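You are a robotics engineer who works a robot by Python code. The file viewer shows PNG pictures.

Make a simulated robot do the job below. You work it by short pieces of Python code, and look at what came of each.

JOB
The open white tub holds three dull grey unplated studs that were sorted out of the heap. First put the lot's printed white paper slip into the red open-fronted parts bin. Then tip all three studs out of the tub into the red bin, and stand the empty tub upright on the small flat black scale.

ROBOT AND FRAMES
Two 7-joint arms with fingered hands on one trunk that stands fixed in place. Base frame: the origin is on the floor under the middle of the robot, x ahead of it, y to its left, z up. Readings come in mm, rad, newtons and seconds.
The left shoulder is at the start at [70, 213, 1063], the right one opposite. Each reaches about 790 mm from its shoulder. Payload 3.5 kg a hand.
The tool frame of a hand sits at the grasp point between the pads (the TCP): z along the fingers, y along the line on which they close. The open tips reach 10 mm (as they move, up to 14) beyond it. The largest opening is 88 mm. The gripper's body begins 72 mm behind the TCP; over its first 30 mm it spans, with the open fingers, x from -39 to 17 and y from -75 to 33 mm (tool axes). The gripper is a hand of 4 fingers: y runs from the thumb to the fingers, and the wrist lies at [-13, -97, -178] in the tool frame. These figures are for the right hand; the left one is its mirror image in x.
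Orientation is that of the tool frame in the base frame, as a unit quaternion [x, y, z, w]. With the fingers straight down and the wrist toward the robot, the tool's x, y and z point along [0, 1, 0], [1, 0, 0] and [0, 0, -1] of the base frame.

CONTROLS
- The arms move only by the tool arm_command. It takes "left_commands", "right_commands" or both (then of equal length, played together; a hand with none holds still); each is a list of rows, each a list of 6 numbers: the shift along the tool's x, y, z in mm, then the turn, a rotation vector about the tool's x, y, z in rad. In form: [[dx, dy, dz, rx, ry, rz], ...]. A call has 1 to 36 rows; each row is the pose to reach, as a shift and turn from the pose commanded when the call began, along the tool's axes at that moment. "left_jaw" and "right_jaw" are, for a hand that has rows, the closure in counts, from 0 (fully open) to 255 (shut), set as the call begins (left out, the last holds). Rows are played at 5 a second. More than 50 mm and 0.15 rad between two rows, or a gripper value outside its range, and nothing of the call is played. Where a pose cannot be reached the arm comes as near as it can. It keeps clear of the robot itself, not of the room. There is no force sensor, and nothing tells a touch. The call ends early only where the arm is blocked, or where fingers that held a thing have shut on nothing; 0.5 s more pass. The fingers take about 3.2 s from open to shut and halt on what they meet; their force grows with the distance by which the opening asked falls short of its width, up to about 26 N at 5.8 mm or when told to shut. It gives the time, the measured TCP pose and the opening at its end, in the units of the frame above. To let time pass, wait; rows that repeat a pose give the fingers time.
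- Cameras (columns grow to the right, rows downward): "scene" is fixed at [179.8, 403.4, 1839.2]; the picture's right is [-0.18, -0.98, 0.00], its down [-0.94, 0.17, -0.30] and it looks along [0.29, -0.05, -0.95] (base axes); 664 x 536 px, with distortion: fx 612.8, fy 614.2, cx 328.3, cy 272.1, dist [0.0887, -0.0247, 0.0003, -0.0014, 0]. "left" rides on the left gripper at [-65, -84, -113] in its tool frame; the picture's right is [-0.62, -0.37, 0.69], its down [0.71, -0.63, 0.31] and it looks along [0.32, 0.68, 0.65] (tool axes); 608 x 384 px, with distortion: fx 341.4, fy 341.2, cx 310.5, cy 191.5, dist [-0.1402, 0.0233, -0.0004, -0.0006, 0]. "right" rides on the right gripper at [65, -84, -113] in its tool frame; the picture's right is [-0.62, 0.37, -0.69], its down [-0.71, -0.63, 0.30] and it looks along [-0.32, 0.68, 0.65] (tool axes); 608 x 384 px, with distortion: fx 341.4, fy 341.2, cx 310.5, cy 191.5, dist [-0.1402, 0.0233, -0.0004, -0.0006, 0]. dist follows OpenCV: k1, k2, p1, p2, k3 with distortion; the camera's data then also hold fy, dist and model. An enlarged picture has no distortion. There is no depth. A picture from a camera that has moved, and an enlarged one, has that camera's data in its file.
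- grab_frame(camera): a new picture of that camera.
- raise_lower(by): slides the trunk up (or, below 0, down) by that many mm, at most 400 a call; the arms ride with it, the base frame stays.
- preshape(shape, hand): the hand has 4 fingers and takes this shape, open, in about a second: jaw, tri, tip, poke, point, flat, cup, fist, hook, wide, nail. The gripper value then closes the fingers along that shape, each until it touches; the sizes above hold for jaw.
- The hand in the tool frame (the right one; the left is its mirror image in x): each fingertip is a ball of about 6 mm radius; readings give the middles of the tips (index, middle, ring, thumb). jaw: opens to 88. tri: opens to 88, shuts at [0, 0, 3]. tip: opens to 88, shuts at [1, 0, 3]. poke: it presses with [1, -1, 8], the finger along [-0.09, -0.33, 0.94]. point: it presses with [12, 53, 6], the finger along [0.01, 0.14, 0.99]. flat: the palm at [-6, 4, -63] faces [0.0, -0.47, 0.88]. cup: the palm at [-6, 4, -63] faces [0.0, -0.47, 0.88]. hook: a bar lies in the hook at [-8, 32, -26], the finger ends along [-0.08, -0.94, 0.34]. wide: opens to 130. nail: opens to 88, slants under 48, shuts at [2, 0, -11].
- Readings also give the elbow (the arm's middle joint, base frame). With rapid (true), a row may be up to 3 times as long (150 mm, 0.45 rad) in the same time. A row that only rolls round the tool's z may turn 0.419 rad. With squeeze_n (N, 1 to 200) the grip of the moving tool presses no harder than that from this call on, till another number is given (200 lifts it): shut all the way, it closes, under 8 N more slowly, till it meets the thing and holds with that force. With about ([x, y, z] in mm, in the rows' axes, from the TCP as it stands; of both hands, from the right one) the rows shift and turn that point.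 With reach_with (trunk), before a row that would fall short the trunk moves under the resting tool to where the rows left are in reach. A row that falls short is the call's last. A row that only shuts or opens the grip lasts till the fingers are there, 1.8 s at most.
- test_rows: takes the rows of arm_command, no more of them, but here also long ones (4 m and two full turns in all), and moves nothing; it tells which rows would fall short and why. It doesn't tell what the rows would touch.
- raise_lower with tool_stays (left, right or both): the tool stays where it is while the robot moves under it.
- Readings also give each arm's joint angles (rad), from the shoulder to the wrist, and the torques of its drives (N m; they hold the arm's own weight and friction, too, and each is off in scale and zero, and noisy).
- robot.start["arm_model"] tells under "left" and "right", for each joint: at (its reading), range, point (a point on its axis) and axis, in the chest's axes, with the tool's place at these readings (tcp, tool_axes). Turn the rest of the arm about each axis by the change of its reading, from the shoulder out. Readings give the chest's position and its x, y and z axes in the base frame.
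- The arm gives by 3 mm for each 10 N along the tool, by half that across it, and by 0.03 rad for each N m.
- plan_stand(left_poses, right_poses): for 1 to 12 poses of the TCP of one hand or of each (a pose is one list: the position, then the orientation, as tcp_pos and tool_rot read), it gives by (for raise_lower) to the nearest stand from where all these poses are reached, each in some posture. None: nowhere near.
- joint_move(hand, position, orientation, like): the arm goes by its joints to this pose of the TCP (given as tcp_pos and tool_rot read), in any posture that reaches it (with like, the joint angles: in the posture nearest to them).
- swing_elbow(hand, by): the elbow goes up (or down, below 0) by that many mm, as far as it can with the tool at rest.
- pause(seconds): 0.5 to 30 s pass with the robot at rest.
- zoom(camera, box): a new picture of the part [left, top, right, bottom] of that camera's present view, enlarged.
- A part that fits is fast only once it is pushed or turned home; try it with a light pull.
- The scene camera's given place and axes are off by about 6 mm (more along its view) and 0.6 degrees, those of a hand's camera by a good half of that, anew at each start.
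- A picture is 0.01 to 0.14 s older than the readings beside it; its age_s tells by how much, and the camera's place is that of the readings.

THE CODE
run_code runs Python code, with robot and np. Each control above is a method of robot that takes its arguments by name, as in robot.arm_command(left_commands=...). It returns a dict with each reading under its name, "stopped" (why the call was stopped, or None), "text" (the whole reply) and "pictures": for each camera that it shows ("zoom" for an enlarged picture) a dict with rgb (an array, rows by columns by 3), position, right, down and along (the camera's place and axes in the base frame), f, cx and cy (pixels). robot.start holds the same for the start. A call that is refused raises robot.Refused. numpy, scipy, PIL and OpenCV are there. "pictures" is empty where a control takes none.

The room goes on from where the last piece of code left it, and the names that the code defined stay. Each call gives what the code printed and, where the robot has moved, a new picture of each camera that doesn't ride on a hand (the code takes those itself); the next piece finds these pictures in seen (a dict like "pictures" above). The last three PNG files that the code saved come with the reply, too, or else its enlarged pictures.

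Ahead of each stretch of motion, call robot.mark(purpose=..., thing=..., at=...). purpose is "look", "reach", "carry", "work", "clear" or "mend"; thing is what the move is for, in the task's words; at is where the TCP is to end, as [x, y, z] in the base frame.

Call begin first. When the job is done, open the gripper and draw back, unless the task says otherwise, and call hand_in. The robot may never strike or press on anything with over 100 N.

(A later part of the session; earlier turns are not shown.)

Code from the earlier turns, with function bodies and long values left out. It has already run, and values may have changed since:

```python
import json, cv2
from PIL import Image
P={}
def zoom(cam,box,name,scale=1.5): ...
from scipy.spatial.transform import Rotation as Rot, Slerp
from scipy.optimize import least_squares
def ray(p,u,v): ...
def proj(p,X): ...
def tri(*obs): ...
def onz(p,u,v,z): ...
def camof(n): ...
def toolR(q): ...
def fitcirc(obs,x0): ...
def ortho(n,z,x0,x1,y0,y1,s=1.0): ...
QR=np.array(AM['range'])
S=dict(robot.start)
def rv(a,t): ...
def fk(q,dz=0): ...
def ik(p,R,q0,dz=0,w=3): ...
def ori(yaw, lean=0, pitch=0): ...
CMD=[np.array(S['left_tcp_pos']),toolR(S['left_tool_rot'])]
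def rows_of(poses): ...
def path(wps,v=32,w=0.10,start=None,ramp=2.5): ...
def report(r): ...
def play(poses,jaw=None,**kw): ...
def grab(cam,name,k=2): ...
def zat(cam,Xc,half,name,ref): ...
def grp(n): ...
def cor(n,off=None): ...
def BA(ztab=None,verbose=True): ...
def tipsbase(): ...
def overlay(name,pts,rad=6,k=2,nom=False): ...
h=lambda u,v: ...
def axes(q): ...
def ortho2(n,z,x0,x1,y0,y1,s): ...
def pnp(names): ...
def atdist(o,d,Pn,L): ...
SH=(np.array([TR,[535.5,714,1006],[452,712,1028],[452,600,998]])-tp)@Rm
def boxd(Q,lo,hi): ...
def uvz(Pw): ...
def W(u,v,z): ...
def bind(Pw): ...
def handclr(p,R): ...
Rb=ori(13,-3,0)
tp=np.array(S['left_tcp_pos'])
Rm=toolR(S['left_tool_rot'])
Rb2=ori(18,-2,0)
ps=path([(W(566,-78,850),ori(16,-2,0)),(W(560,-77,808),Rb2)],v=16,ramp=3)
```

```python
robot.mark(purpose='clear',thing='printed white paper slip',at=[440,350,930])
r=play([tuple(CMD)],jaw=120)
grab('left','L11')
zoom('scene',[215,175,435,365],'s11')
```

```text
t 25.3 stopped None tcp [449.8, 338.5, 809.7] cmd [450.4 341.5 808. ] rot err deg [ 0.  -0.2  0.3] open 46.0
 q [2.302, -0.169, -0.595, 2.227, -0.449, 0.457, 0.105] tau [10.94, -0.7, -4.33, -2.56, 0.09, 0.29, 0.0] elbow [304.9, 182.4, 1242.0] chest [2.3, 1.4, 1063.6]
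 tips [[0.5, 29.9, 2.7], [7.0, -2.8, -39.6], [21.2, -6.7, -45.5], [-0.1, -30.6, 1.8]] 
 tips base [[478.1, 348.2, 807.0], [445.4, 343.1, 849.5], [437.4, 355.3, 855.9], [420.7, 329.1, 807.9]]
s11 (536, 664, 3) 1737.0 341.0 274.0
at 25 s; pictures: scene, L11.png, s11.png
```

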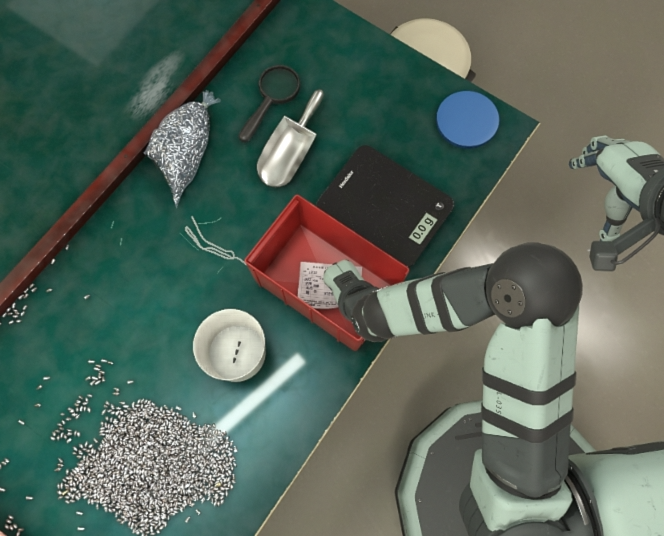

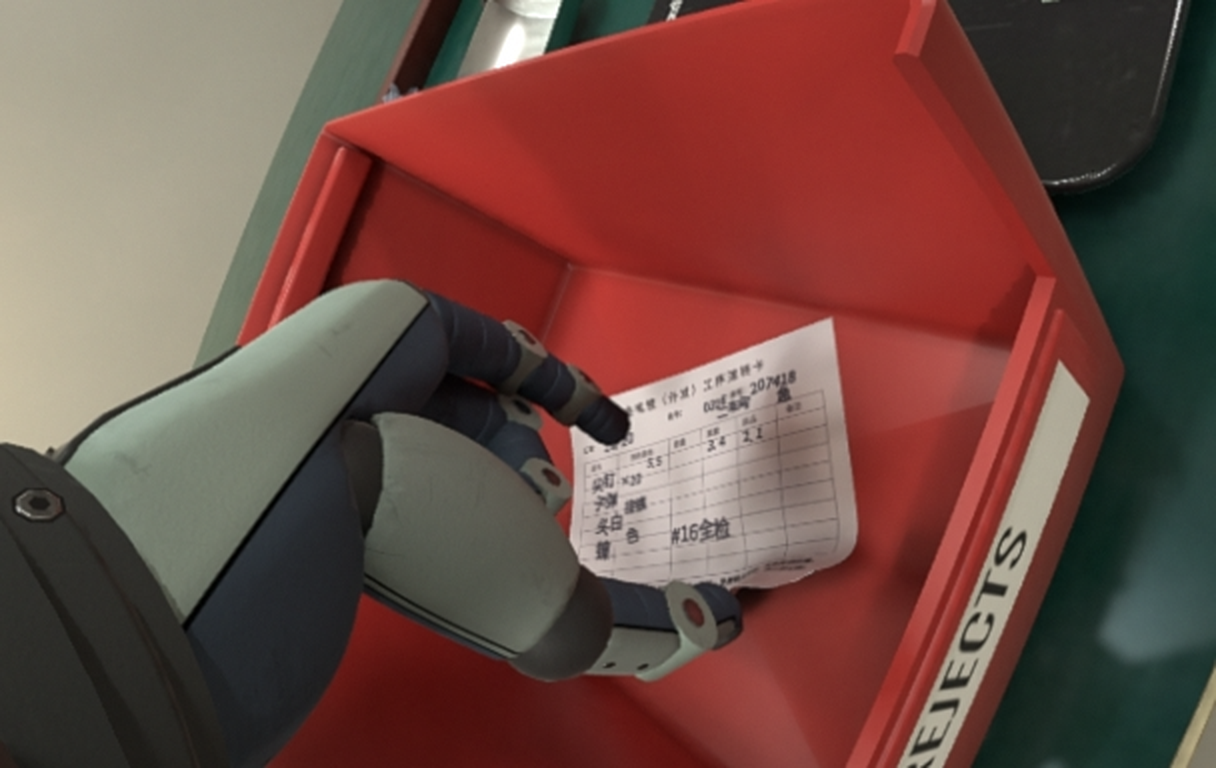

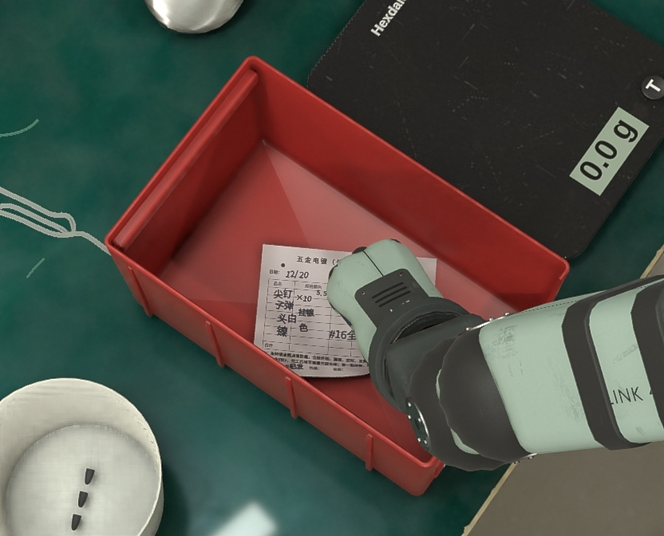

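```python
TUBC=np.array([385.1,549.1]);ZT=747.;TH=91.5;RT=59.;RB=51.
def Rz(a): return Rot.from_euler('z',a,degrees=True).as_matrix()
def dirv(a): return np.array([np.cos(np.radians(a)),np.sin(np.radians(a)),0])
th=np.radians(np.arange(0,360,10));TUBP=np.array([[(RB+(RT-RB)*k)*np.cos(t),(RB+(RT-RB)*k)*np.sin(t),TH*k] for k in(0,.25,.5,.75,1) for t in th])
def grasp(g,l,depth=19,pitch=5):
    # TCP pose in the tub frame (origin: middle of its base)
    return -dirv(g)*(RT-1-depth*8/TH)+[0,0,TH-depth],ori(g,l,pitch)
def tubpose(az,tau,delta,lip):
    d=dirv(az);Rt=Rz(delta)@rv(np.cross([0,0,1],d),np.radians(tau));return lip-Rt@(d*RT+[0,0,TH]),Rt
def hand(tpz,gr): return tpz[0]+tpz[1]@gr[0],tpz[1]@gr[1]
qn=np.array(S['left_joint angles']);T0=(np.array([*TUBC,ZT]),np.eye(3))
def ikc(p,R,q):
    q,e=ik(p,R,q);return ik(p,R,q) if e>.5 else (q,e)
def marg(q): return np.minimum(q-QR[:,0],QR[:,1]-q).min()
res=[]
for g in(35,50,65):
  for l in(30,40):
    gr=grasp(g,l);qg,e=ikc(*hand(T0,gr),np.array([2.2,.4,-.8,1.8,-.6,.1,0]));print(g,l,np.round(qg,2).tolist(),round(e,1),fk(qg)[2][3])
    if g!=50: continue
    for ph in(-90,-70,-50):
      for azf in(-100,-80,-60,-40):
        az=g+ph;lip=W(625,-78,0)-dirv(azf)*38;z=884
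        while True:
            lip[2]=z;tps=[tubpose(az,t,azf-az,lip) for t in(95,110,128)]
            if min(handclr(*hand(t,gr)) for t in tps)>12 and min(bind(t[0]+TUBP@t[1].T).min() for t in tps)>10: break
            z+=3
        q=qg
        for t in(45,90,128): q,e=ikc(*hand(tubpose(az,t,(azf-az)*min(1,t/90),lip),gr),q)
        print('   ',ph,azf,'lipz',z,np.round(q,2).tolist(),'err',round(e),'marg',round(marg(q),2),'dist',round(np.linalg.norm(q-qg),2),fk(q)[2][3])
```

```text
35 30 [2.49, 0.81, -1.2, 1.95, -1.17, 0.17, -0.42] 0.1 [ 190.6  445.7 1202.3]
35 40 [2.47, 0.95, -1.2, 1.83, -1.3, 0.08, -0.35] 0.1 [ 172.4  467.9 1175.1]
50 30 [2.49, 0.72, -1.12, 2.15, -1.04, 0.46, -0.29] 0.1 [ 205.3  426.6 1218.7]
    -90 -100 lipz 932 [2.13, -0.38, -0.2, 2.41, 1.45, 0.72, 0.24] err 15 marg 0.02 dist 2.96 [ 319.6  108.3 1186.1]
    -90 -80 lipz 884 [2.04, -0.38, -0.02, 2.13, 1.45, 0.22, 0.01] err 11 marg 0.02 dist 2.99 [ 328.2  103.3 1161.5]
    -90 -60 lipz 884 [2.02, -0.38, 0.0, 1.82, 1.45, -0.17, -0.3] err 16 marg 0.02 dist 3.06 [ 329.5  102.8 1157.3]
    -90 -40 lipz 929 [2.06, -0.38, -0.12, 1.54, 1.45, -0.49, -0.64] err 41 marg 0.02 dist 3.16 [ 326.7  106.  1168.3]
    -70 -100 lipz 884 [2.17, -0.38, -0.04, 2.28, 1.3, 0.42, -0.24] err 0 marg 0.02 dist 2.82 [ 313.2  103.8 1194.8]
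    -70 -80 lipz 884 [2.17, -0.38, 0.04, 1.98, 1.32, -0.05, -0.49] err 0 marg 0.02 dist 2.93 [ 313.2  101.7 1192.9]
    -70 -60 lipz 884 [2.02, -0.38, -0.04, 1.56, 1.45, -0.43, -0.78] err 4 marg 0.02 dist 3.19 [ 330.4  104.  1156.3]
    -70 -40 lipz 884 [1.85, -0.38, -0.35, 1.18, 1.45, -0.84, -1.03] err 37 marg 0.02 dist 3.4 [ 345.  112. 1113.]
    -50 -100 lipz 884 [2.29, -0.38, 0.02, 2.08, 1.14, 0.05, -0.79] err 0 marg 0.02 dist 2.78 [ 295.2  102.3 1222.7]
    -50 -80 lipz 884 [2.15, -0.38, -0.02, 1.7, 1.28, -0.37, -0.98] err 0 marg 0.02 dist 3.05 [ 315.9  103.5 1189.4]
    -50 -60 lipz 884 [1.91, -0.38, -0.27, 1.21, 1.45, -0.78, -1.29] err 12 marg 0.02 dist 3.44 [ 340.9  109.9 1128.9]
    -50 -40 lipz 884 [1.4, -0.38, -1.45, 0.76, 0.88, -1.85, -1.22] err 0 marg 0.02 dist 3.78 [ 350.2  129.5 1011.2]
50 40 [2.49, 0.87, -1.16, 2.07, -1.21, 0.37, -0.33] 0.1 [ 182.9  455.2 1192.2]
    -90 -100 lipz 896 [2.05, -0.38, -0.21, 2.42, 1.44, 0.74, 0.4] err 0 marg 0.02 dist 3.24 [ 329.   108.3 1164.9]
    -90 -80 lipz 884 [2.15, -0.38, 0.02, 2.19, 1.33, 0.22, 0.05] err 0 marg 0.02 dist 3.12 [ 315.5  102.3 1189.2]
    -90 -60 lipz 884 [2.1, -0.38, 0.04, 1.84, 1.4, -0.21, -0.23] err 0 marg 0.02 dist 3.22 [ 321.7  101.7 1175.7]
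    -90 -40 lipz 884 [1.97, -0.38, -0.11, 1.45, 1.45, -0.57, -0.51] err 20 marg 0.02 dist 3.36 [ 335.   105.9 1144.7]
    -70 -100 lipz 884 [2.34, -0.38, -0.04, 2.29, 1.03, 0.37, -0.36] err 0 marg 0.02 dist 2.81 [ 287.9  104.  1233.6]
    -70 -80 lipz 884 [2.28, -0.38, 0.02, 1.99, 1.14, -0.13, -0.48] err 0 marg 0.02 dist 2.97 [ 296.8  102.2 1220.4]
    -70 -60 lipz 884 [2.1, -0.38, -0.06, 1.56, 1.33, -0.54, -0.7] err 0 marg 0.02 dist 3.25 [ 322.4  104.5 1176.8]
    -70 -40 lipz 884 [1.85, -0.38, -0.4, 1.11, 1.45, -0.97, -0.99] err 23 marg 0.02 dist 3.57 [ 345.2  113.2 1114.6]
    -50 -100 lipz 884 [2.38, -0.38, -0.02, 2.03, 0.98, -0.08, -0.8] err 0 marg 0.02 dist 2.84 [ 281.5  103.3 1241. ]
    -50 -80 lipz 884 [2.2, -0.38, -0.08, 1.65, 1.16, -0.51, -0.93] err 0 marg 0.02 dist 3.12 [ 309.5  104.9 1202.3]
    -50 -60 lipz 884 [1.87, -0.38, -0.39, 1.09, 1.45, -0.97, -1.3] err 3 marg 0.02 dist 3.65 [ 344.1  113.  1119.7]
    -50 -40 lipz 884 [1.77, -0.32, -1.04, 0.86, -0.53, -1.77, 0.31] err 0 marg 0.08 dist 2.98 [ 355.9  144.4 1106.5]
65 30 [2.43, 0.57, -0.97, 2.28, -0.79, 0.74, 0.07] 0.1 [ 236.7  391.1 1232.5]
65 40 [2.47, 0.79, -1.03, 2.24, -1.07, 0.7, -0.19] 0.1 [ 201.5  438.7 1203.9]
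at 25 s; pictures: none, as the robot has not moved
```

```python
def seq(g,l,ph,azf,gp=40,tau=128,zl=888):
    gr=grasp(g,l);az=g+ph;lip=W(625,-78,zl)-dirv(azf)*38
    TS=(W(605,-272,766),Rz(gp-g));up=lambda t,dz:(t[0]+[0,0,dz],t[1])
    return [hand(up(T0,90),gr),hand(T0,gr),hand(up(T0,130),gr)]+[hand(tubpose(az,t,(azf-az)*min(1,t/90),lip+[0,0,dz]),gr) for t,dz in((45,70),(90,8),(tau,0),(45,80))]+[hand(up(TS,140),gr),hand(TS,gr)]
for a in[(50,35,-70,-80),(50,40,-90,-70),(50,35,-50,-80)]:
    print(a,robot.test_rows(left_commands=rows_of([(CMD[0]+[0,0,120],CMD[1])]+seq(*a)))['text'])
rng=np.random.default_rng(0)
sq=seq(50,35,-80,-70)
for dz in(0,150):
  for i in(1,5,8):
    sols=[]
    for k in range(30):
        q,e=ikc(*sq[i],rng.uniform(QR[:,0],QR[:,1])) if dz==0 else ik(*sq[i],ik(*sq[i],rng.uniform(QR[:,0],QR[:,1]),dz)[0],dz)
        if e<1: sols.append(q)
    print('dz',dz,'pose',i);last=-9
    for q in sorted(sols,key=lambda q:q[0]):
        if q[0]-last>.25: print('  ',np.round(q,2).tolist(),round(marg(q),2),fk(q,dz)[2][3]);last=q[0]
```

```text
(50, 35, -70, -80) left hand would fall short: row 6, 7, 8 (row 6: the arm would meet the robot's body; short by 28.0 mm and 0.663 rad; another posture of the arm reaches the last pose; with reach_with the robot looks for a place from which the rows are in reach)
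left fingertips at the last pose, as now bent (base frame): [[601.0, 215.0, 840.0], [554.0, 216.0, 868.0], [542.0, 225.0, 865.0], [554.0, 177.0, 835.0]]
(50, 40, -90, -70) left hand would fall short: row 6, 7, 8 (row 6: the arm would meet the robot's body; short by 38.0 mm and 0.838 rad; another posture of the arm reaches the last pose; with reach_with the robot looks for a place from which the rows are in reach)
left fingertips at the last pose, as now bent (base frame): [[601.0, 215.0, 840.0], [552.0, 218.0, 865.0], [541.0, 227.0, 861.0], [555.0, 177.0, 835.0]]
(50, 35, -50, -80) left hand would fall short: row 7 (row 7: the arm would meet the other arm; short by 7.0 mm and 0.07 rad; another posture of the arm reaches the last pose; with reach_with the robot looks for a place from which the rows are in reach)
left fingertips at the last pose, as now bent (base frame): [[601.0, 215.0, 840.0], [554.0, 216.0, 868.0], [542.0, 225.0, 865.0], [554.0, 177.0, 835.0]]
dz 0 pose 1
   [-1.13, 0.84, -1.99, 2.14, 0.68, 0.31, -0.91] 0.02 [-84.9 450.  977.8]
   [-0.57, 2.32, 1.99, 2.12, -1.06, 0.39, -0.34] 0.24 [ 179.   446.5 1210.3]
   [0.1, 2.16, 1.83, 2.15, -0.56, 0.29, -0.49] 0.36 [  63.5  473.6 1204.3]
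   [0.59, 2.11, 1.64, 2.16, -0.26, 0.26, -0.59] 0.36 [   2.   480.3 1171.3]
   [0.92, -0.04, -1.52, 2.16, -0.03, 1.91, 2.45] 0.1 [304.3 229.6 882.1]
   [1.33, 2.15, 1.33, 2.16, 0.18, 0.26, -0.74] 0.35 [ -64.3  475.3 1090.6]
   [2.14, 2.34, 1.13, 2.14, 0.79, 0.33, -0.94] 0.22 [-80.6 442.2 952.8]
   [2.51, 2.48, 1.15, 2.11, 1.14, 0.42, -1.04] 0.09 [-47.  415.1 881.9]
   [2.82, 0.89, -1.19, 2.13, -0.86, 0.35, -0.4] 0.15 [ 133.   459.5 1215.6]
dz 0 pose 5
   [2.14, -0.31, 0.12, 1.9, 1.45, -0.1, -0.38] 0.02 [ 322.   119.7 1190.4]
dz 0 pose 8
   [-1.13, 2.41, -2.33, 1.99, 0.69, 0.75, 0.36] 0.02 [ 291.1  393.3 1145.1]
   [1.0, 0.86, 2.2, 1.95, 1.11, 1.01, -0.17] 0.36 [256.5 421.  964.1]
   [1.26, 0.92, 1.84, 1.96, 1.02, 0.94, -0.03] 0.45 [ 265.2  429.7 1009.6]
   [1.52, 0.91, 1.5, 1.97, 0.93, 0.88, 0.09] 0.54 [ 273.4  428.6 1051.8]
   [2.0, 0.73, 0.82, 1.99, 0.69, 0.75, 0.36] 0.53 [ 290.9  394.2 1143.7]
   [2.28, -0.26, -0.2, 2.01, -0.09, 0.63, 1.09] 0.14 [ 306.2  143.  1229.6]
dz 150 pose 1
   [-0.81, 0.69, -2.55, 1.82, 0.35, 0.25, -1.4] 0.02 [ -69.8  413.3 1046.7]
   [0.27, 1.64, 1.58, 1.79, -0.66, 0.33, -0.71] 0.72 [  73.1  509.  1205.9]
   [0.62, 1.64, 1.26, 1.8, -0.63, 0.32, -0.73] 0.72 [  66.9  509.  1203.8]
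   [0.95, 0.03, -1.23, 1.79, -0.65, 1.62, 1.54] 0.39 [ 303.6  247.4 1033.9]
   [1.55, 1.74, 0.48, 1.81, -0.49, 0.28, -0.83] 0.7 [  32.9  505.7 1189.3]
   [2.24, 2.34, 0.52, 1.82, 0.21, 0.23, -1.3] 0.23 [ -66.4  435.4 1074.2]
   [2.61, 1.47, -0.83, 1.79, -0.73, 0.36, -0.66] 0.36 [  91.4  508.4 1210.9]
dz 150 pose 5
   [1.62, -0.38, -0.08, 1.56, 1.4, -0.13, -0.23] 0.02 [ 346.5  105.1 1199.6]
dz 150 pose 8
   [0.4, 0.7, 2.34, 1.72, -0.01, 0.93, -1.3] 0.22 [ 182.8  386.1 1001.1]
   [1.0, 0.86, 1.53, 1.72, 0.08, 0.92, -0.64] 0.8 [ 250.4  417.9 1097.8]
   [1.45, 0.74, 0.93, 1.72, 0.13, 0.9, -0.17] 0.8 [ 299.9  394.9 1168. ]
   [1.74, -0.38, -0.35, 1.72, 0.08, 0.8, 1.41] 0.02 [ 348.6  112.  1234.7]
at 25 s; pictures: scene
```

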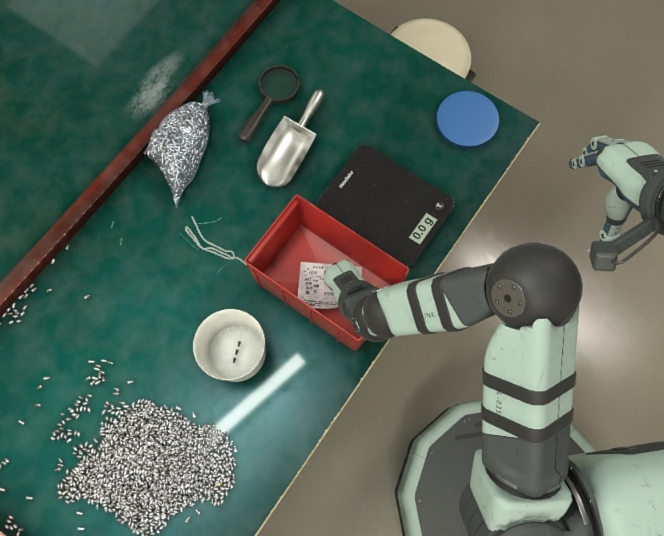

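```python
def seq(g,l,ph,azf,gp=20,tau=128,zl=888):
    gr=grasp(g,l);az=g+ph;lip=W(625,-80,zl)-dirv(azf)*38
    TS=(W(605,-272,766),Rz(gp-g));up=lambda t,dz:(t[0]+[0,0,dz],t[1])
    return [hand(up(T0,90),gr),hand(T0,gr),hand(up(T0,150),gr)]+[hand(tubpose(az,t,(azf-az)*min(1,t/90),lip+[0,0,dz]),gr) for t,dz in((45,70),(90,8),(tau,0),(45,80))]+[hand(up(TS,140),gr),hand(TS,gr)]
for a in[(10,-35,90,135),(10,-35,90,110),(10,-35,70,115),(10,-35,70,95),(20,-30,70,115),(10,-40,70,80),(10,-35,50,80)]:
    sq=seq(*a);print(a,[round(handclr(*s)) for s in sq],robot.test_rows(left_commands=rows_of([(CMD[0]+[0,0,120],CMD[1])]+sq))['text'].split('\n')[0])
    q=qn
    for i,s in enumerate(sq):
        q,e=ikc(*s,q)
        if i in(1,5,8): print('     ',np.round(q,2).tolist(),round(e),round(marg(q),2),fk(q)[2][3:6].ravel())
```

```text
(10, -35, 90, 135) [109, 80, 153, 99, 69, 17, 109, 127, 81] left hand would fall short: row 9, 10 (row 9: the arm would meet the other arm; short by 69.0 mm and 0.559 rad; the last pose is in reach with the trunk moved by 50.0 mm; with reach_with the robot looks for a place from which the rows are in reach)
      [2.28, 0.34, -0.94, 2.3, -0.6, 0.88, -0.91] 0 0.21 [ 286.6  332.7 1227.5  230.1  431.9 1035.3  237.3  430.   963.4]
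      [2.36, 1.16, -0.4, 2.26, -1.39, 0.43, -0.33] 0 0.07 [ 165.8  487.2 1122.6  209.2  408.6  917.9  272.8  376.3  930.1]
      [2.15, -0.38, 0.17, 1.54, 0.87, -0.21, 0.22] 0 0.02 [ 313.6   98.3 1189.2  449.3   49.8 1018.3  495.3   92.5  982.4]
(10, -35, 90, 110) [109, 80, 153, 100, 78, 26, 110, 127, 81] left hand would fall short: row 9, 10 (row 9: the arm would meet the other arm; short by 117.0 mm and 0.785 rad; the last pose is in reach with the trunk moved by 50.0 mm; with reach_with the robot looks for a place from which the rows are in reach)
      [2.28, 0.34, -0.94, 2.3, -0.6, 0.88, -0.91] 0 0.21 [ 286.6  332.7 1227.5  230.1  431.9 1035.3  237.3  430.   963.4]
      [2.49, 1.1, -0.61, 1.91, -1.35, -0.12, 0.11] 0 0.11 [ 161.8  483.3 1143.4  222.8  499.4  929.   289.9  472.4  929.9]
      [2.15, -0.38, 0.17, 1.54, 0.87, -0.21, 0.22] 0 0.02 [ 313.6   98.3 1189.2  449.3   49.8 1018.3  495.3   92.5  982.4]
(10, -35, 70, 115) [109, 80, 153, 113, 93, 34, 123, 127, 81] left hand would fall short: row 9, 10 (row 9: the arm would meet the other arm; short by 106.0 mm and 0.716 rad; the last pose is in reach with the trunk moved by 50.0 mm; with reach_with the robot looks for a place from which the rows are in reach)
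      [2.28, 0.34, -0.94, 2.3, -0.6, 0.88, -0.91] 0 0.21 [ 286.6  332.7 1227.5  230.1  431.9 1035.3  237.3  430.   963.4]
      [2.65, 1.01, -0.71, 1.83, -1.22, -0.31, 0.5] 0 0.25 [ 156.2  472.9 1177.1  239.5  524.5  976.1  307.3  500.   970.3]
      [2.15, -0.38, 0.17, 1.54, 0.87, -0.21, 0.22] 0 0.02 [ 313.6   98.3 1189.2  449.3   49.8 1018.3  495.3   92.5  982.4]
(10, -35, 70, 95) [109, 80, 153, 117, 93, 34, 127, 127, 81] left hand would fall short: row 9, 10 (row 9: the arm would meet the other arm; short by 139.0 mm and 0.785 rad; the last pose is in reach with the trunk moved by 50.0 mm; with reach_with the robot looks for a place from which the rows are in reach)
      [2.28, 0.34, -0.94, 2.3, -0.6, 0.88, -0.91] 0 0.21 [ 286.6  332.7 1227.5  230.1  431.9 1035.3  237.3  430.   963.4]
      [2.54, 1.3, -0.24, 1.45, -1.02, -0.93, 0.63] 0 0.43 [ 134.4  499.  1106.7  287.1  567.3  958.4  357.9  558.4  970.4]
      [2.15, -0.38, 0.17, 1.54, 0.87, -0.21, 0.22] 0 0.02 [ 313.6   98.3 1189.2  449.3   49.8 1018.3  495.3   92.5  982.4]
(20, -30, 70, 115) [96, 50, 147, 113, 92, 30, 123, 127, 80] left hand would fall short: row 9, 10 (row 9: the arm would meet the other arm; short by 99.0 mm and 0.733 rad; another posture of the arm reaches the last pose; with reach_with the robot looks for a place from which the rows are in reach)
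      [2.21, 0.16, -0.9, 2.3, -0.38, 0.8, -0.4] 0 0.21 [ 312.2  281.1 1221.3  262.4  403.6 1041.1  255.   418.8  970.8]
      [2.67, 1.09, -0.68, 1.84, -1.2, -0.31, 0.5] 0 0.27 [ 144.7  483.2 1159.7  234.8  519.   958.3  303.3  496.   955.8]
      [2.21, -0.38, 0.13, 1.61, 0.73, -0.18, 0.31] 0 0.02 [ 306.7   99.4 1202.8  444.1   66.  1029.7  490.1  105.2  989.8]
(10, -40, 70, 80) [99, 76, 141, 123, 91, 40, 132, 127, 81] left hand would fall short: row 9, 10 (row 9: the arm would meet the other arm; short by 148.0 mm and 0.733 rad; the last pose is in reach with the trunk moved by 50.0 mm; with reach_with the robot looks for a place from which the rows are in reach)
      [2.2, 0.25, -0.88, 2.32, -0.44, 0.98, -0.74] 0 0.19 [ 307.6  307.3 1214.6  246.4  411.7 1026.7  240.3  417.4  954.8]
      [1.86, 1.38, 0.81, 1.2, -0.45, -1.44, 0.3] 0 0.57 [ 149.6  498.4 1066.7  341.4  577.7  983.5  412.8  588.7  984.9]
      [2.09, -0.38, 0.21, 1.45, 1.01, -0.23, 0.12] 0 0.02 [ 320.9   97.2 1172.9  455.2   34.  1005.8  500.5   80.6  973.9]
(10, -35, 50, 80) [109, 80, 153, 134, 101, 43, 144, 127, 81] left hand would fall short: row 9, 10 (row 9: the arm would meet the other arm; short by 147.0 mm and 0.716 rad; the last pose is in reach with the trunk moved by 50.0 mm; with reach_with the robot looks for a place from which the rows are in reach)
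      [2.28, 0.34, -0.94, 2.3, -0.6, 0.88, -0.91] 0 0.21 [ 286.6  332.7 1227.5  230.1  431.9 1035.3  237.3  430.   963.4]
      [1.73, 1.17, 1.0, 0.88, 0.01, -1.79, 0.2] 0 0.21 [ 209.   474.8 1070.3  401.6  575.5 1017.9  466.6  599.7  997.4]
      [2.15, -0.38, 0.17, 1.54, 0.87, -0.21, 0.22] 0 0.02 [ 313.6   98.3 1189.2  449.3   49.8 1018.3  495.3   92.5  982.4]
at 25 s; pictures: scene
```

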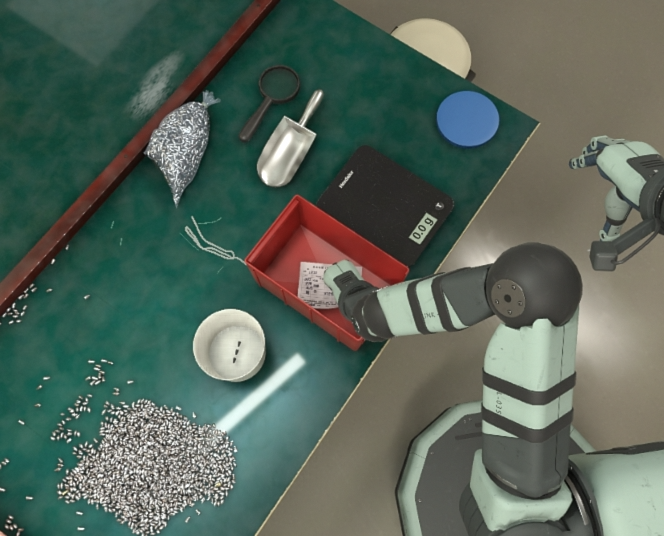

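```python
for l in(-25,-30):
 for gp in(-25,-35,-45,-55):
    a=(5,l,75,95,gp);sq=seq(*a);print(a,[round(handclr(*s)) for s in sq],robot.test_rows(left_commands=rows_of([(CMD[0]+[0,0,120],CMD[1])]+sq))['text'].split('\n')[0])
    q=qn
    for i,s in enumerate(sq):
        q,e=ikc(*s,q)
        if i==8 or (gp==-25 and i in(1,5)): print('     ',np.round(q,2).tolist(),round(e),round(marg(q),2),fk(q)[2][3:6].ravel())
```

```text
(5, -25, 75, 95, -25) [127, 100, 164, 115, 81, 24, 124, 109, 20] every row is in reach
      [2.45, 0.53, -1.07, 2.2, -0.82, 0.58, -1.19] 0 0.31 [ 235.3  384.4 1240.6  192.8  477.6 1041.9  223.9  471.   976.9]
      [2.75, 1.49, -0.34, 1.55, -0.87, -0.87, 0.5] 0 0.22 [ 101.5  507.5 1067.5  267.   546.3  922.3  338.7  543.9  932.1]
      [2.28, -0.27, -0.41, 1.94, -0.39, 0.46, -0.44] 0 0.13 [ 305.4  144.2 1231.3  414.7  242.4 1062.8  441.5  248.5  995.9]
(5, -25, 75, 95, -35) [127, 100, 164, 115, 81, 24, 124, 108, 12] every row is in reach
      [2.27, -0.12, -0.44, 1.89, -0.58, 0.42, -0.76] 0 0.28 [ 313.1  189.1 1232.7  417.6  288.  1061.6  446.5  279.3  995.9]
(5, -25, 75, 95, -45) [127, 100, 164, 115, 81, 24, 124, 108, 6] every row is in reach
      [2.24, 0.01, -0.47, 1.8, -0.74, 0.31, -1.01] 0 0.41 [ 317.8  228.8 1226.6  423.5  328.8 1056.9  456.7  308.8  995.9]
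(5, -25, 75, 95, -55) [127, 100, 164, 115, 81, 24, 124, 108, 3] every row is in reach
      [2.2, 0.12, -0.48, 1.67, -0.86, 0.16, -1.18] 0 0.52 [ 321.3  260.7 1214.4  433.8  363.5 1050.8  471.9  336.   995.9]
(5, -30, 75, 95, -25) [123, 97, 162, 115, 87, 28, 124, 109, 21] every row is in reach
      [2.41, 0.51, -1.03, 2.24, -0.79, 0.7, -1.21] 0 0.27 [ 246.   377.1 1237.1  198.7  465.4 1037.3  225.7  456.9  970.7]
      [2.45, 1.31, -0.25, 1.49, -1.15, -0.78, 0.62] 0 0.32 [ 135.3  499.9 1098.4  272.7  559.8  932.5  342.6  547.8  946.6]
      [2.27, -0.35, -0.4, 1.97, -0.3, 0.52, -0.38] 0 0.05 [ 302.5  122.9 1225.2  410.5  221.3 1056.   436.   235.3  989.8]
(5, -30, 75, 95, -35) [123, 97, 162, 115, 87, 28, 124, 108, 12] every row is in reach
      [2.27, -0.18, -0.43, 1.93, -0.51, 0.51, -0.75] 0 0.22 [ 312.2  171.6 1230.5  412.8  270.6 1057.2  438.7  267.3  989.7]
(5, -30, 75, 95, -45) [123, 97, 162, 115, 87, 28, 124, 108, 5] every row is in reach
      [2.24, -0.03, -0.46, 1.85, -0.7, 0.42, -1.05] 0 0.37 [ 317.8  217.  1227.3  417.   315.9 1053.1  447.   298.3  989.7]
(5, -30, 75, 95, -55) [123, 97, 162, 115, 87, 28, 124, 108, 2] every row is in reach
      [2.21, 0.1, -0.47, 1.74, -0.84, 0.27, -1.25] 0 0.5 [ 320.9  253.8 1217.2  425.1  354.2 1046.8  460.5  327.4  989.7]
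at 25 s; pictures: scene
```

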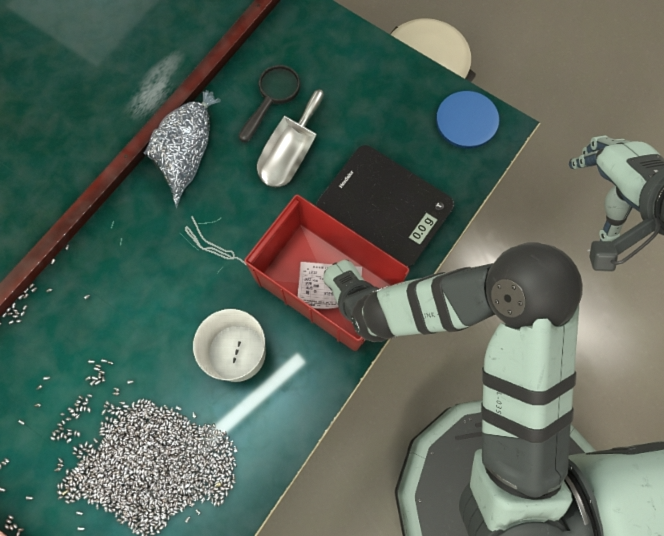

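```python
GY,GL=10,-22
gr=grasp(GY,GL,depth=22,pitch=4);pg,Rg=hand(T0,gr);print(pg)
robot.mark(purpose='reach',thing='open white tub',at=[float(v) for v in pg.round()])
pre=pg+[0,0,62]-12*dirv(GY+90)-4*dirv(GY)
ps=path([(CMD[0]+[-2,2,85],ori(17,-4,0)),(W(575,0,935),ori(14,-12,2)),(pre+[0,-8,32],Rg),(pre,Rg)],v=28,ramp=3)
print([round(handclr(*a)) for a in ps]);assert min(handclr(*a) for a in ps)>12
t=robot.test_rows(left_commands=rows_of(ps))['text'];print(t);assert t.startswith('every')
r=play(ps)
r=robot.preshape(shape='tri',hand='left');report(r)
grab('left','L12')
zoom('scene',[180,175,435,400],'s12')
```

```text
[329.9 539.4 816.5]
[22, 34, 39, 48, 52, 46, 45, 48, 54, 68, 85, 99, 113, 112, 106, 103]
every row is in reach
left fingertips at the last pose, as now bent (base frame): [[357.0, 531.0, 878.0], [323.0, 516.0, 918.0], [318.0, 526.0, 929.0], [298.0, 521.0, 875.0]]
t 28.9 stopped None tcp [326.6, 525.2, 878.2] cmd [328.  526.9 878.5] rot err deg [-0.  -0.2 -0.2] open 46.6
 q [2.609, 0.293, -1.145, 2.321, -0.705, 0.429, -0.967] tau [6.82, -5.05, -2.55, -3.19, -0.43, 0.29, 0.02] elbow [220.0, 323.3, 1295.4] chest [2.9, 1.6, 1061.7]
 tips [[0.2, 28.9, 3.0], [7.0, -2.8, -39.6], [21.2, -6.7, -45.5], [-0.1, -30.6, 1.8]] 
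 tips base [[354.9, 531.6, 877.6], [322.5, 516.2, 917.3], [316.0, 526.2, 927.7], [296.6, 520.4, 874.3]]
t 29.8 stopped None tcp [326.7, 525.0, 878.5] cmd [328.  526.9 878.5] rot err deg [-0.  -0.2 -0.2] open 81.0
 q [2.609, 0.291, -1.145, 2.321, -0.705, 0.428, -0.967] tau [6.62, -4.82, -2.67, -3.41, -0.43, 0.31, 0.01] elbow [220.0, 323.3, 1295.4] chest [2.8, 1.4, 1061.7]
 tips [[-7.3, 49.9, 2.2], [7.8, 46.5, 3.3], [21.2, -6.7, -45.5], [1.1, -48.4, 1.3]] 
 tips base [[377.1, 528.0, 877.3], [370.9, 541.6, 881.7], [316.1, 526.0, 928.0], [279.0, 517.9, 874.2]]
s12 (536, 664, 3) 1468.9 381.0 231.6
at 30 s; pictures: scene, L12.png, s12.png
```

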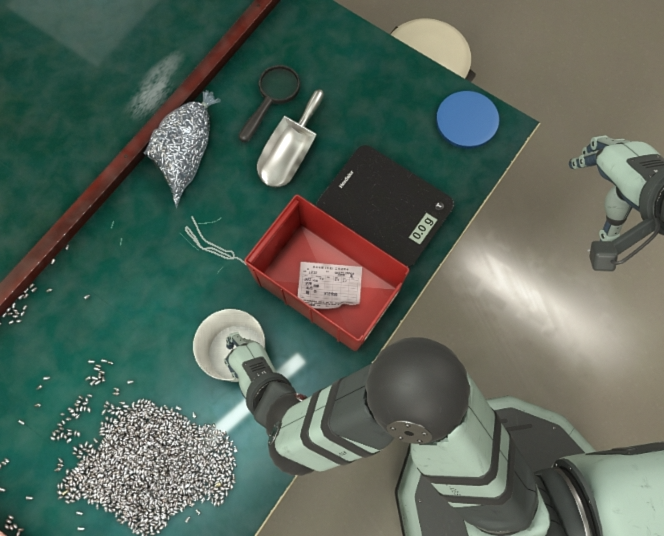

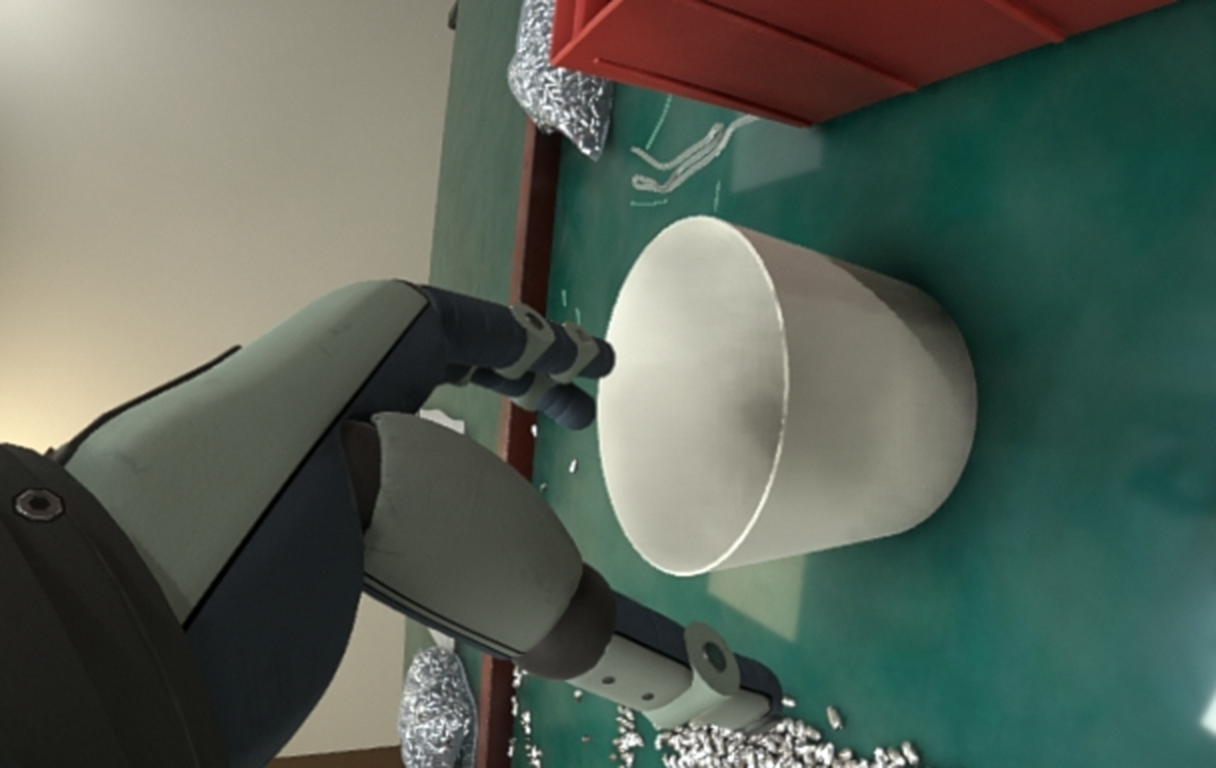

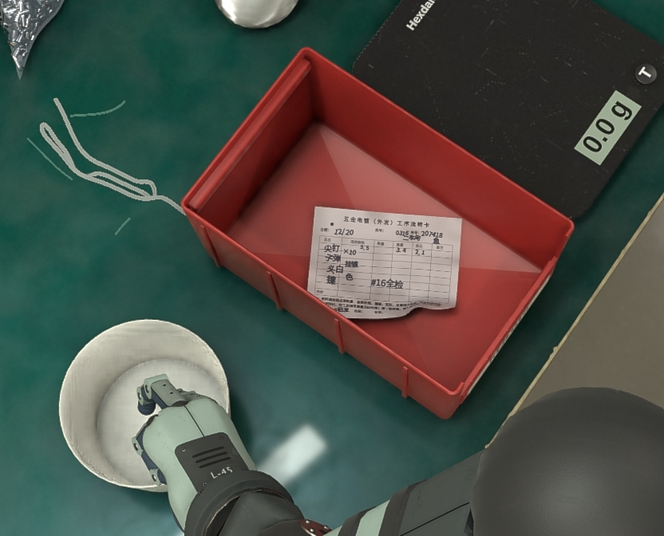

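```python
tp=np.array(S['left_tcp_pos']);Rm=toolR(S['left_tool_rot'])
print((P['L12']['position']-tp)@Rm,(cor('L12')['position']-tp)@Rm)
tt=np.radians(np.arange(0,360,.25));CIR=np.stack([np.cos(tt),np.sin(tt),0*tt],1)
def drawtub(name,t,k=2):
    p=cor(name);im=cv2.resize(P[name]['rgb'],None,fx=k,fy=k,interpolation=cv2.INTER_CUBIC)
    for rr,z in((RT,TH),(RB,0)):
        for u,v in proj(p,t[0]+(CIR[::20]*rr+[0,0,z])@t[1].T): cv2.circle(im,(int((u+.5)*k),int((v+.5)*k)),2,(255,200,0),-1)
    Image.fromarray(im).save(name+'.png')
def fittub(obs,t0):
    cp={o[0]:cor(o[0]) for o in obs}
    def f(x):
        R=Rot.from_rotvec(x[3:]/100).as_matrix()@t0[1];r=[]
        for n,kind,pts in obs:
            rr,z=(RT,TH) if kind=='rim' else (RB,0)
            uv=proj(cp[n],t0[0]+x[:3]+(CIR*rr+[0,0,z])@R.T)
            for pt in pts:
                i=np.argmin(((uv-pt)**2).sum(1));tg=uv[(i+1)%len(uv)]-uv[i-1];tg/=np.linalg.norm(tg);d=np.array(pt)-uv[i];r.append(tg[0]*d[1]-tg[1]*d[0])
        return np.concatenate([r,x*.02])
    s=least_squares(f,np.zeros(6),diff_step=None);print('res',s.fun[:-6])
    return t0[0]+s.x[:3],Rot.from_rotvec(s.x[3:]/100).as_matrix()@t0[1]
H=lambda l:[h(*a) for a in l]
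tf=fittub([('L12','rim',H([(700,215),(790,380),(685,576),(598,410),(635,262),(760,258),(765,505),(625,530)])),('L12','base',H([(977,400),(955,325),(955,480)]))],T0)
print(tf[0],tf[1][:,2]*57.3,tf[0]+tf[1][:,2]*TH)
drawtub('L12',T0)
```

```text
[ -67.   -82.7 -111.2] [ -69.4  -85.4 -115.5]
res [ 0.8  0.   0.8 -0.4 -0.3 -0.  -0.1 -0.2  0.3 -0.5 -0.6]
[388.8 550.6 745.9] [-0.8 -0.2 57.3] [387.6 550.3 837.4]
at 30 s; pictures: L12.png
```

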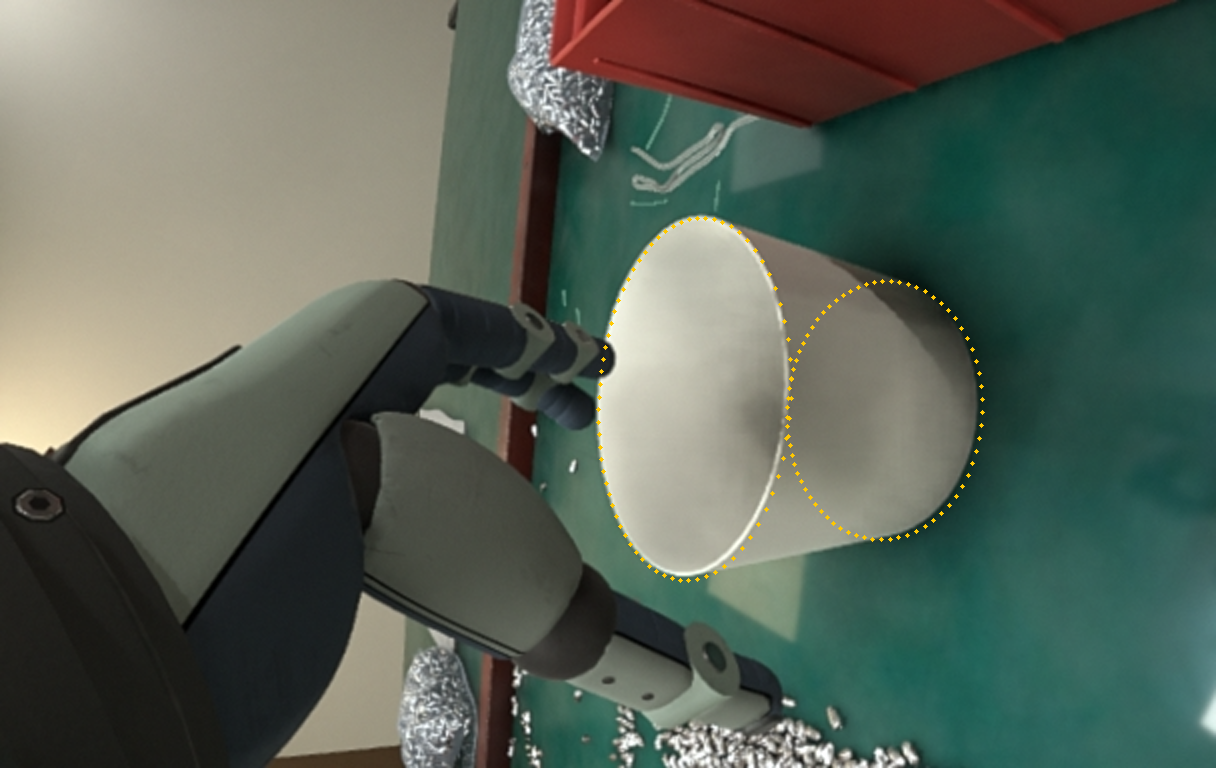

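```python
ps=path([(pg+[2.5,2,0],Rg)],v=14)
r=play(ps,jaw=150)
grab('left','L13');drawtub('L13',T0)
```

```text
t 31.8 stopped None tcp [333.3, 538.9, 818.4] cmd [332.4 541.4 816.5] rot err deg [-0.  -0.2 -0.2] open 35.4
 q [2.464, 0.48, -1.026, 2.218, -0.693, 0.567, -1.002] tau [7.08, -4.83, -2.55, -2.63, -0.43, 0.3, 0.0] elbow [237.3, 368.7, 1247.5] chest [2.9, 1.6, 1061.7]
 tips [[-7.2, 24.9, 2.9], [7.0, 23.7, 2.4], [21.2, -5.6, -47.8], [-0.2, -22.7, 2.5]] 
 tips base [[359.1, 537.8, 814.8], [355.2, 550.4, 820.5], [323.8, 539.2, 870.1], [311.1, 535.6, 814.4]]
at 32 s; pictures: scene, L13.png
```

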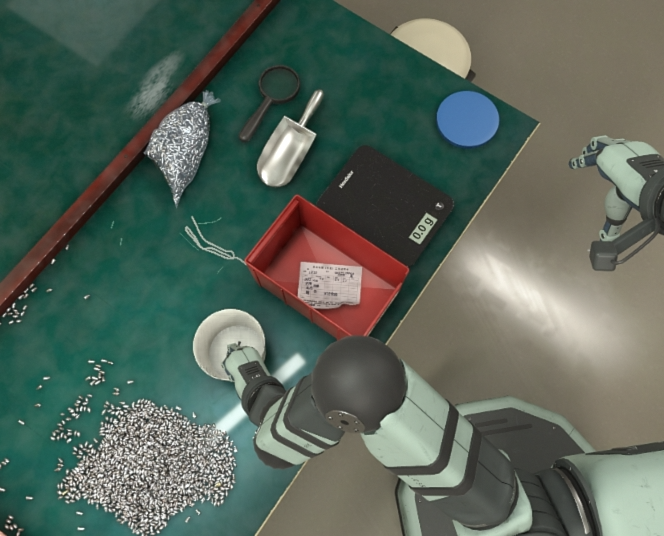

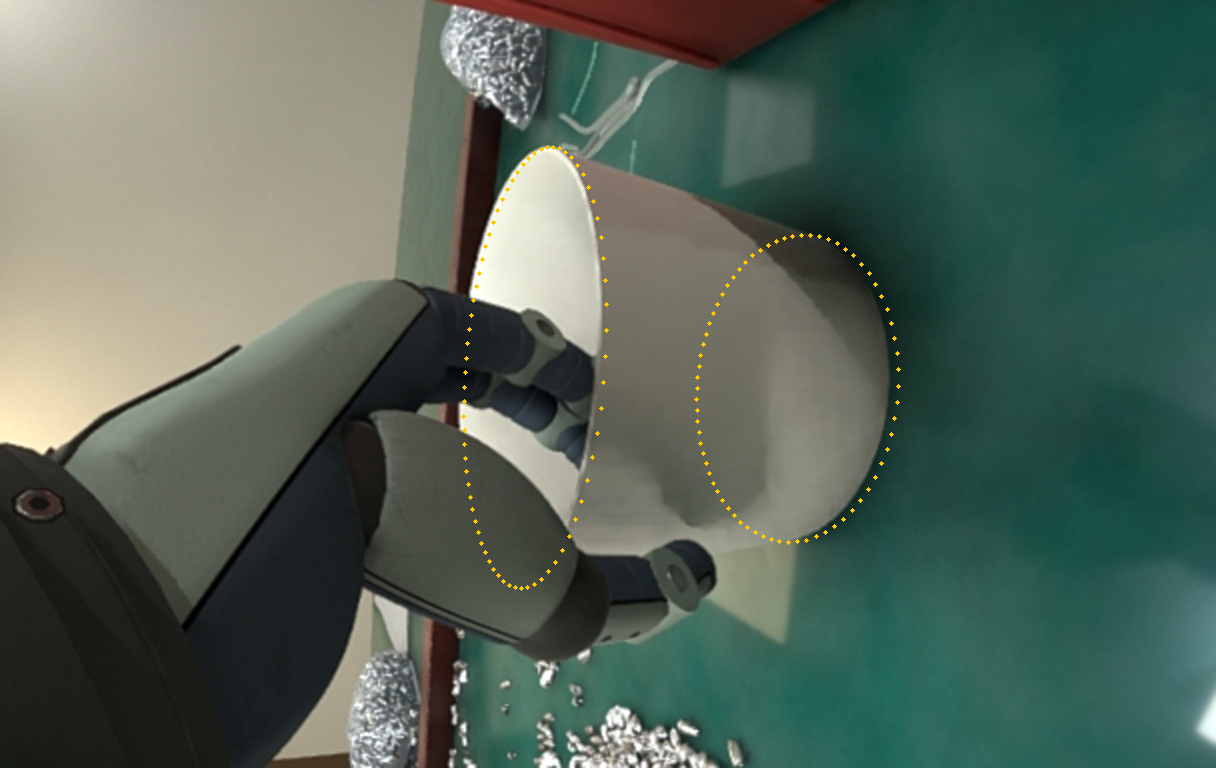

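```python
r=play([tuple(CMD)],jaw=255,squeeze_n=18)
grab('left','L14');drawtub('L14',T0)
zoom('scene',[175,298,285,388],'s14')
```

```text
t 33.7 stopped None tcp [333.4, 538.9, 818.5] cmd [332.4 541.4 816.5] rot err deg [-0.  -0.2 -0.2] open 0.0
 q [2.466, 0.478, -1.026, 2.218, -0.693, 0.565, -1.002] tau [6.64, -4.69, -2.44, -2.78, -0.46, 0.32, -0.04] elbow [236.2, 371.5, 1249.2] chest [2.9, 1.6, 1061.7]
 tips [[-7.5, 2.6, 4.5], [7.6, 3.1, 1.2], [21.1, -4.9, -48.1], [-0.2, -7.9, 2.7]] 
 tips base [[337.4, 534.2, 811.7], [335.0, 546.8, 820.4], [324.6, 539.1, 870.5], [325.7, 538.3, 815.4]]
s14 (536, 664, 3) 3671.1 917.0 -153.8
at 34 s; pictures: scene, L14.png, s14.png
```

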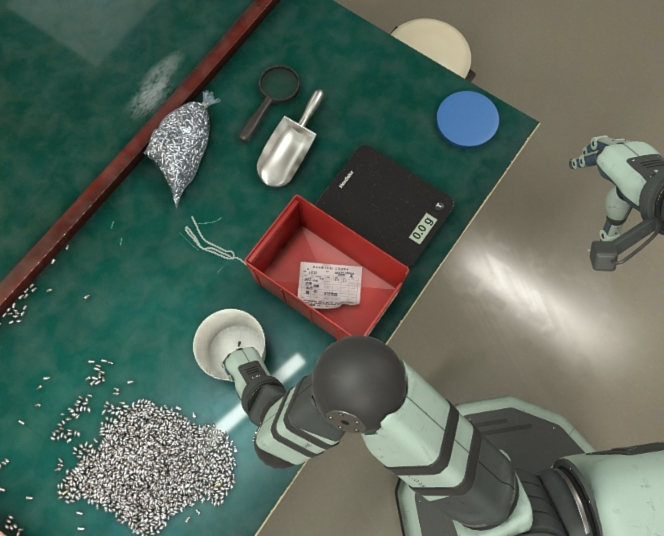

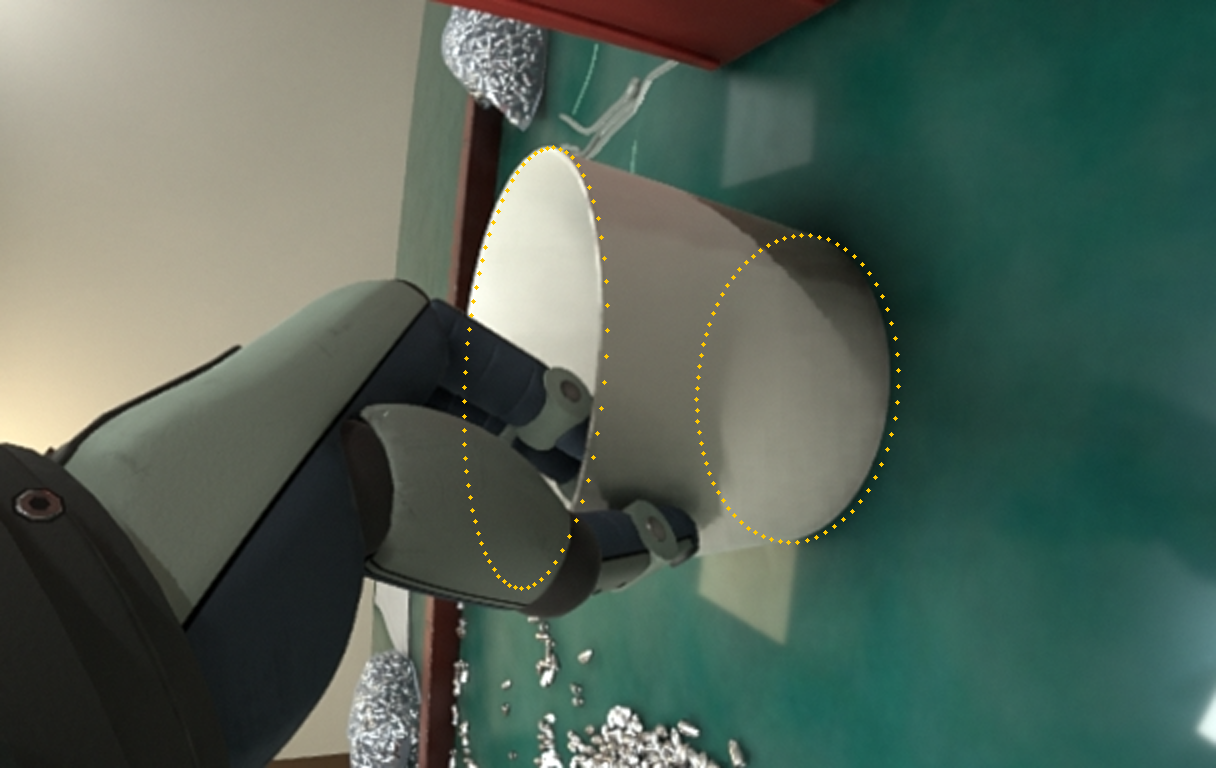

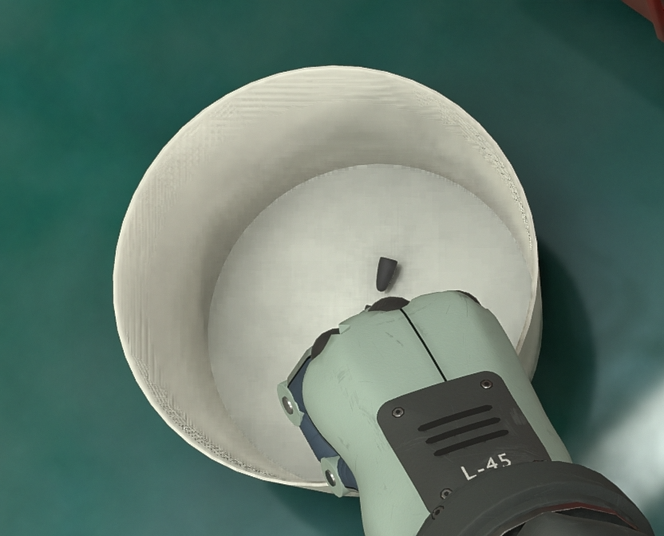

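```python
tp=np.array(S['left_tcp_pos']);Rm=toolR(S['left_tool_rot'])
GRm=(tp-T0[0],Rm.copy());GRc=(CMD[0]-T0[0],CMD[1].copy())
robot.mark(purpose='carry',thing='open white tub with the three studs',at=[440,320,960])
r=play(path([(CMD[0]+[0,0,40],CMD[1])],v=14))
def tubfrom(p,R,g): Rt=R@g[1].T;return p-Rt@g[0],Rt
grab('left','L15');drawtub('L15',tubfrom(*CMD,GRc))
```

```text
t 35.2 stopped None tcp [331.1, 538.4, 857.2] cmd [332.4 541.4 856.5] rot err deg [-0.  -0.2 -0.2] open 0.0
 q [2.557, 0.372, -1.107, 2.255, -0.696, 0.463, -0.967] tau [6.44, -5.03, -2.4, -3.45, -0.41, 0.36, 0.04] elbow [228.0, 344.4, 1276.9] chest [2.9, 1.5, 1061.7]
 tips [[-8.6, 2.1, 3.3], [9.7, 2.2, 3.8], [21.1, -4.0, -54.6], [1.4, -8.4, 1.6]] 
 tips base [[334.8, 532.2, 851.1], [331.4, 549.0, 857.4], [323.1, 536.3, 915.3], [322.6, 538.8, 855.6]]
at 35 s; pictures: scene, L15.png
```

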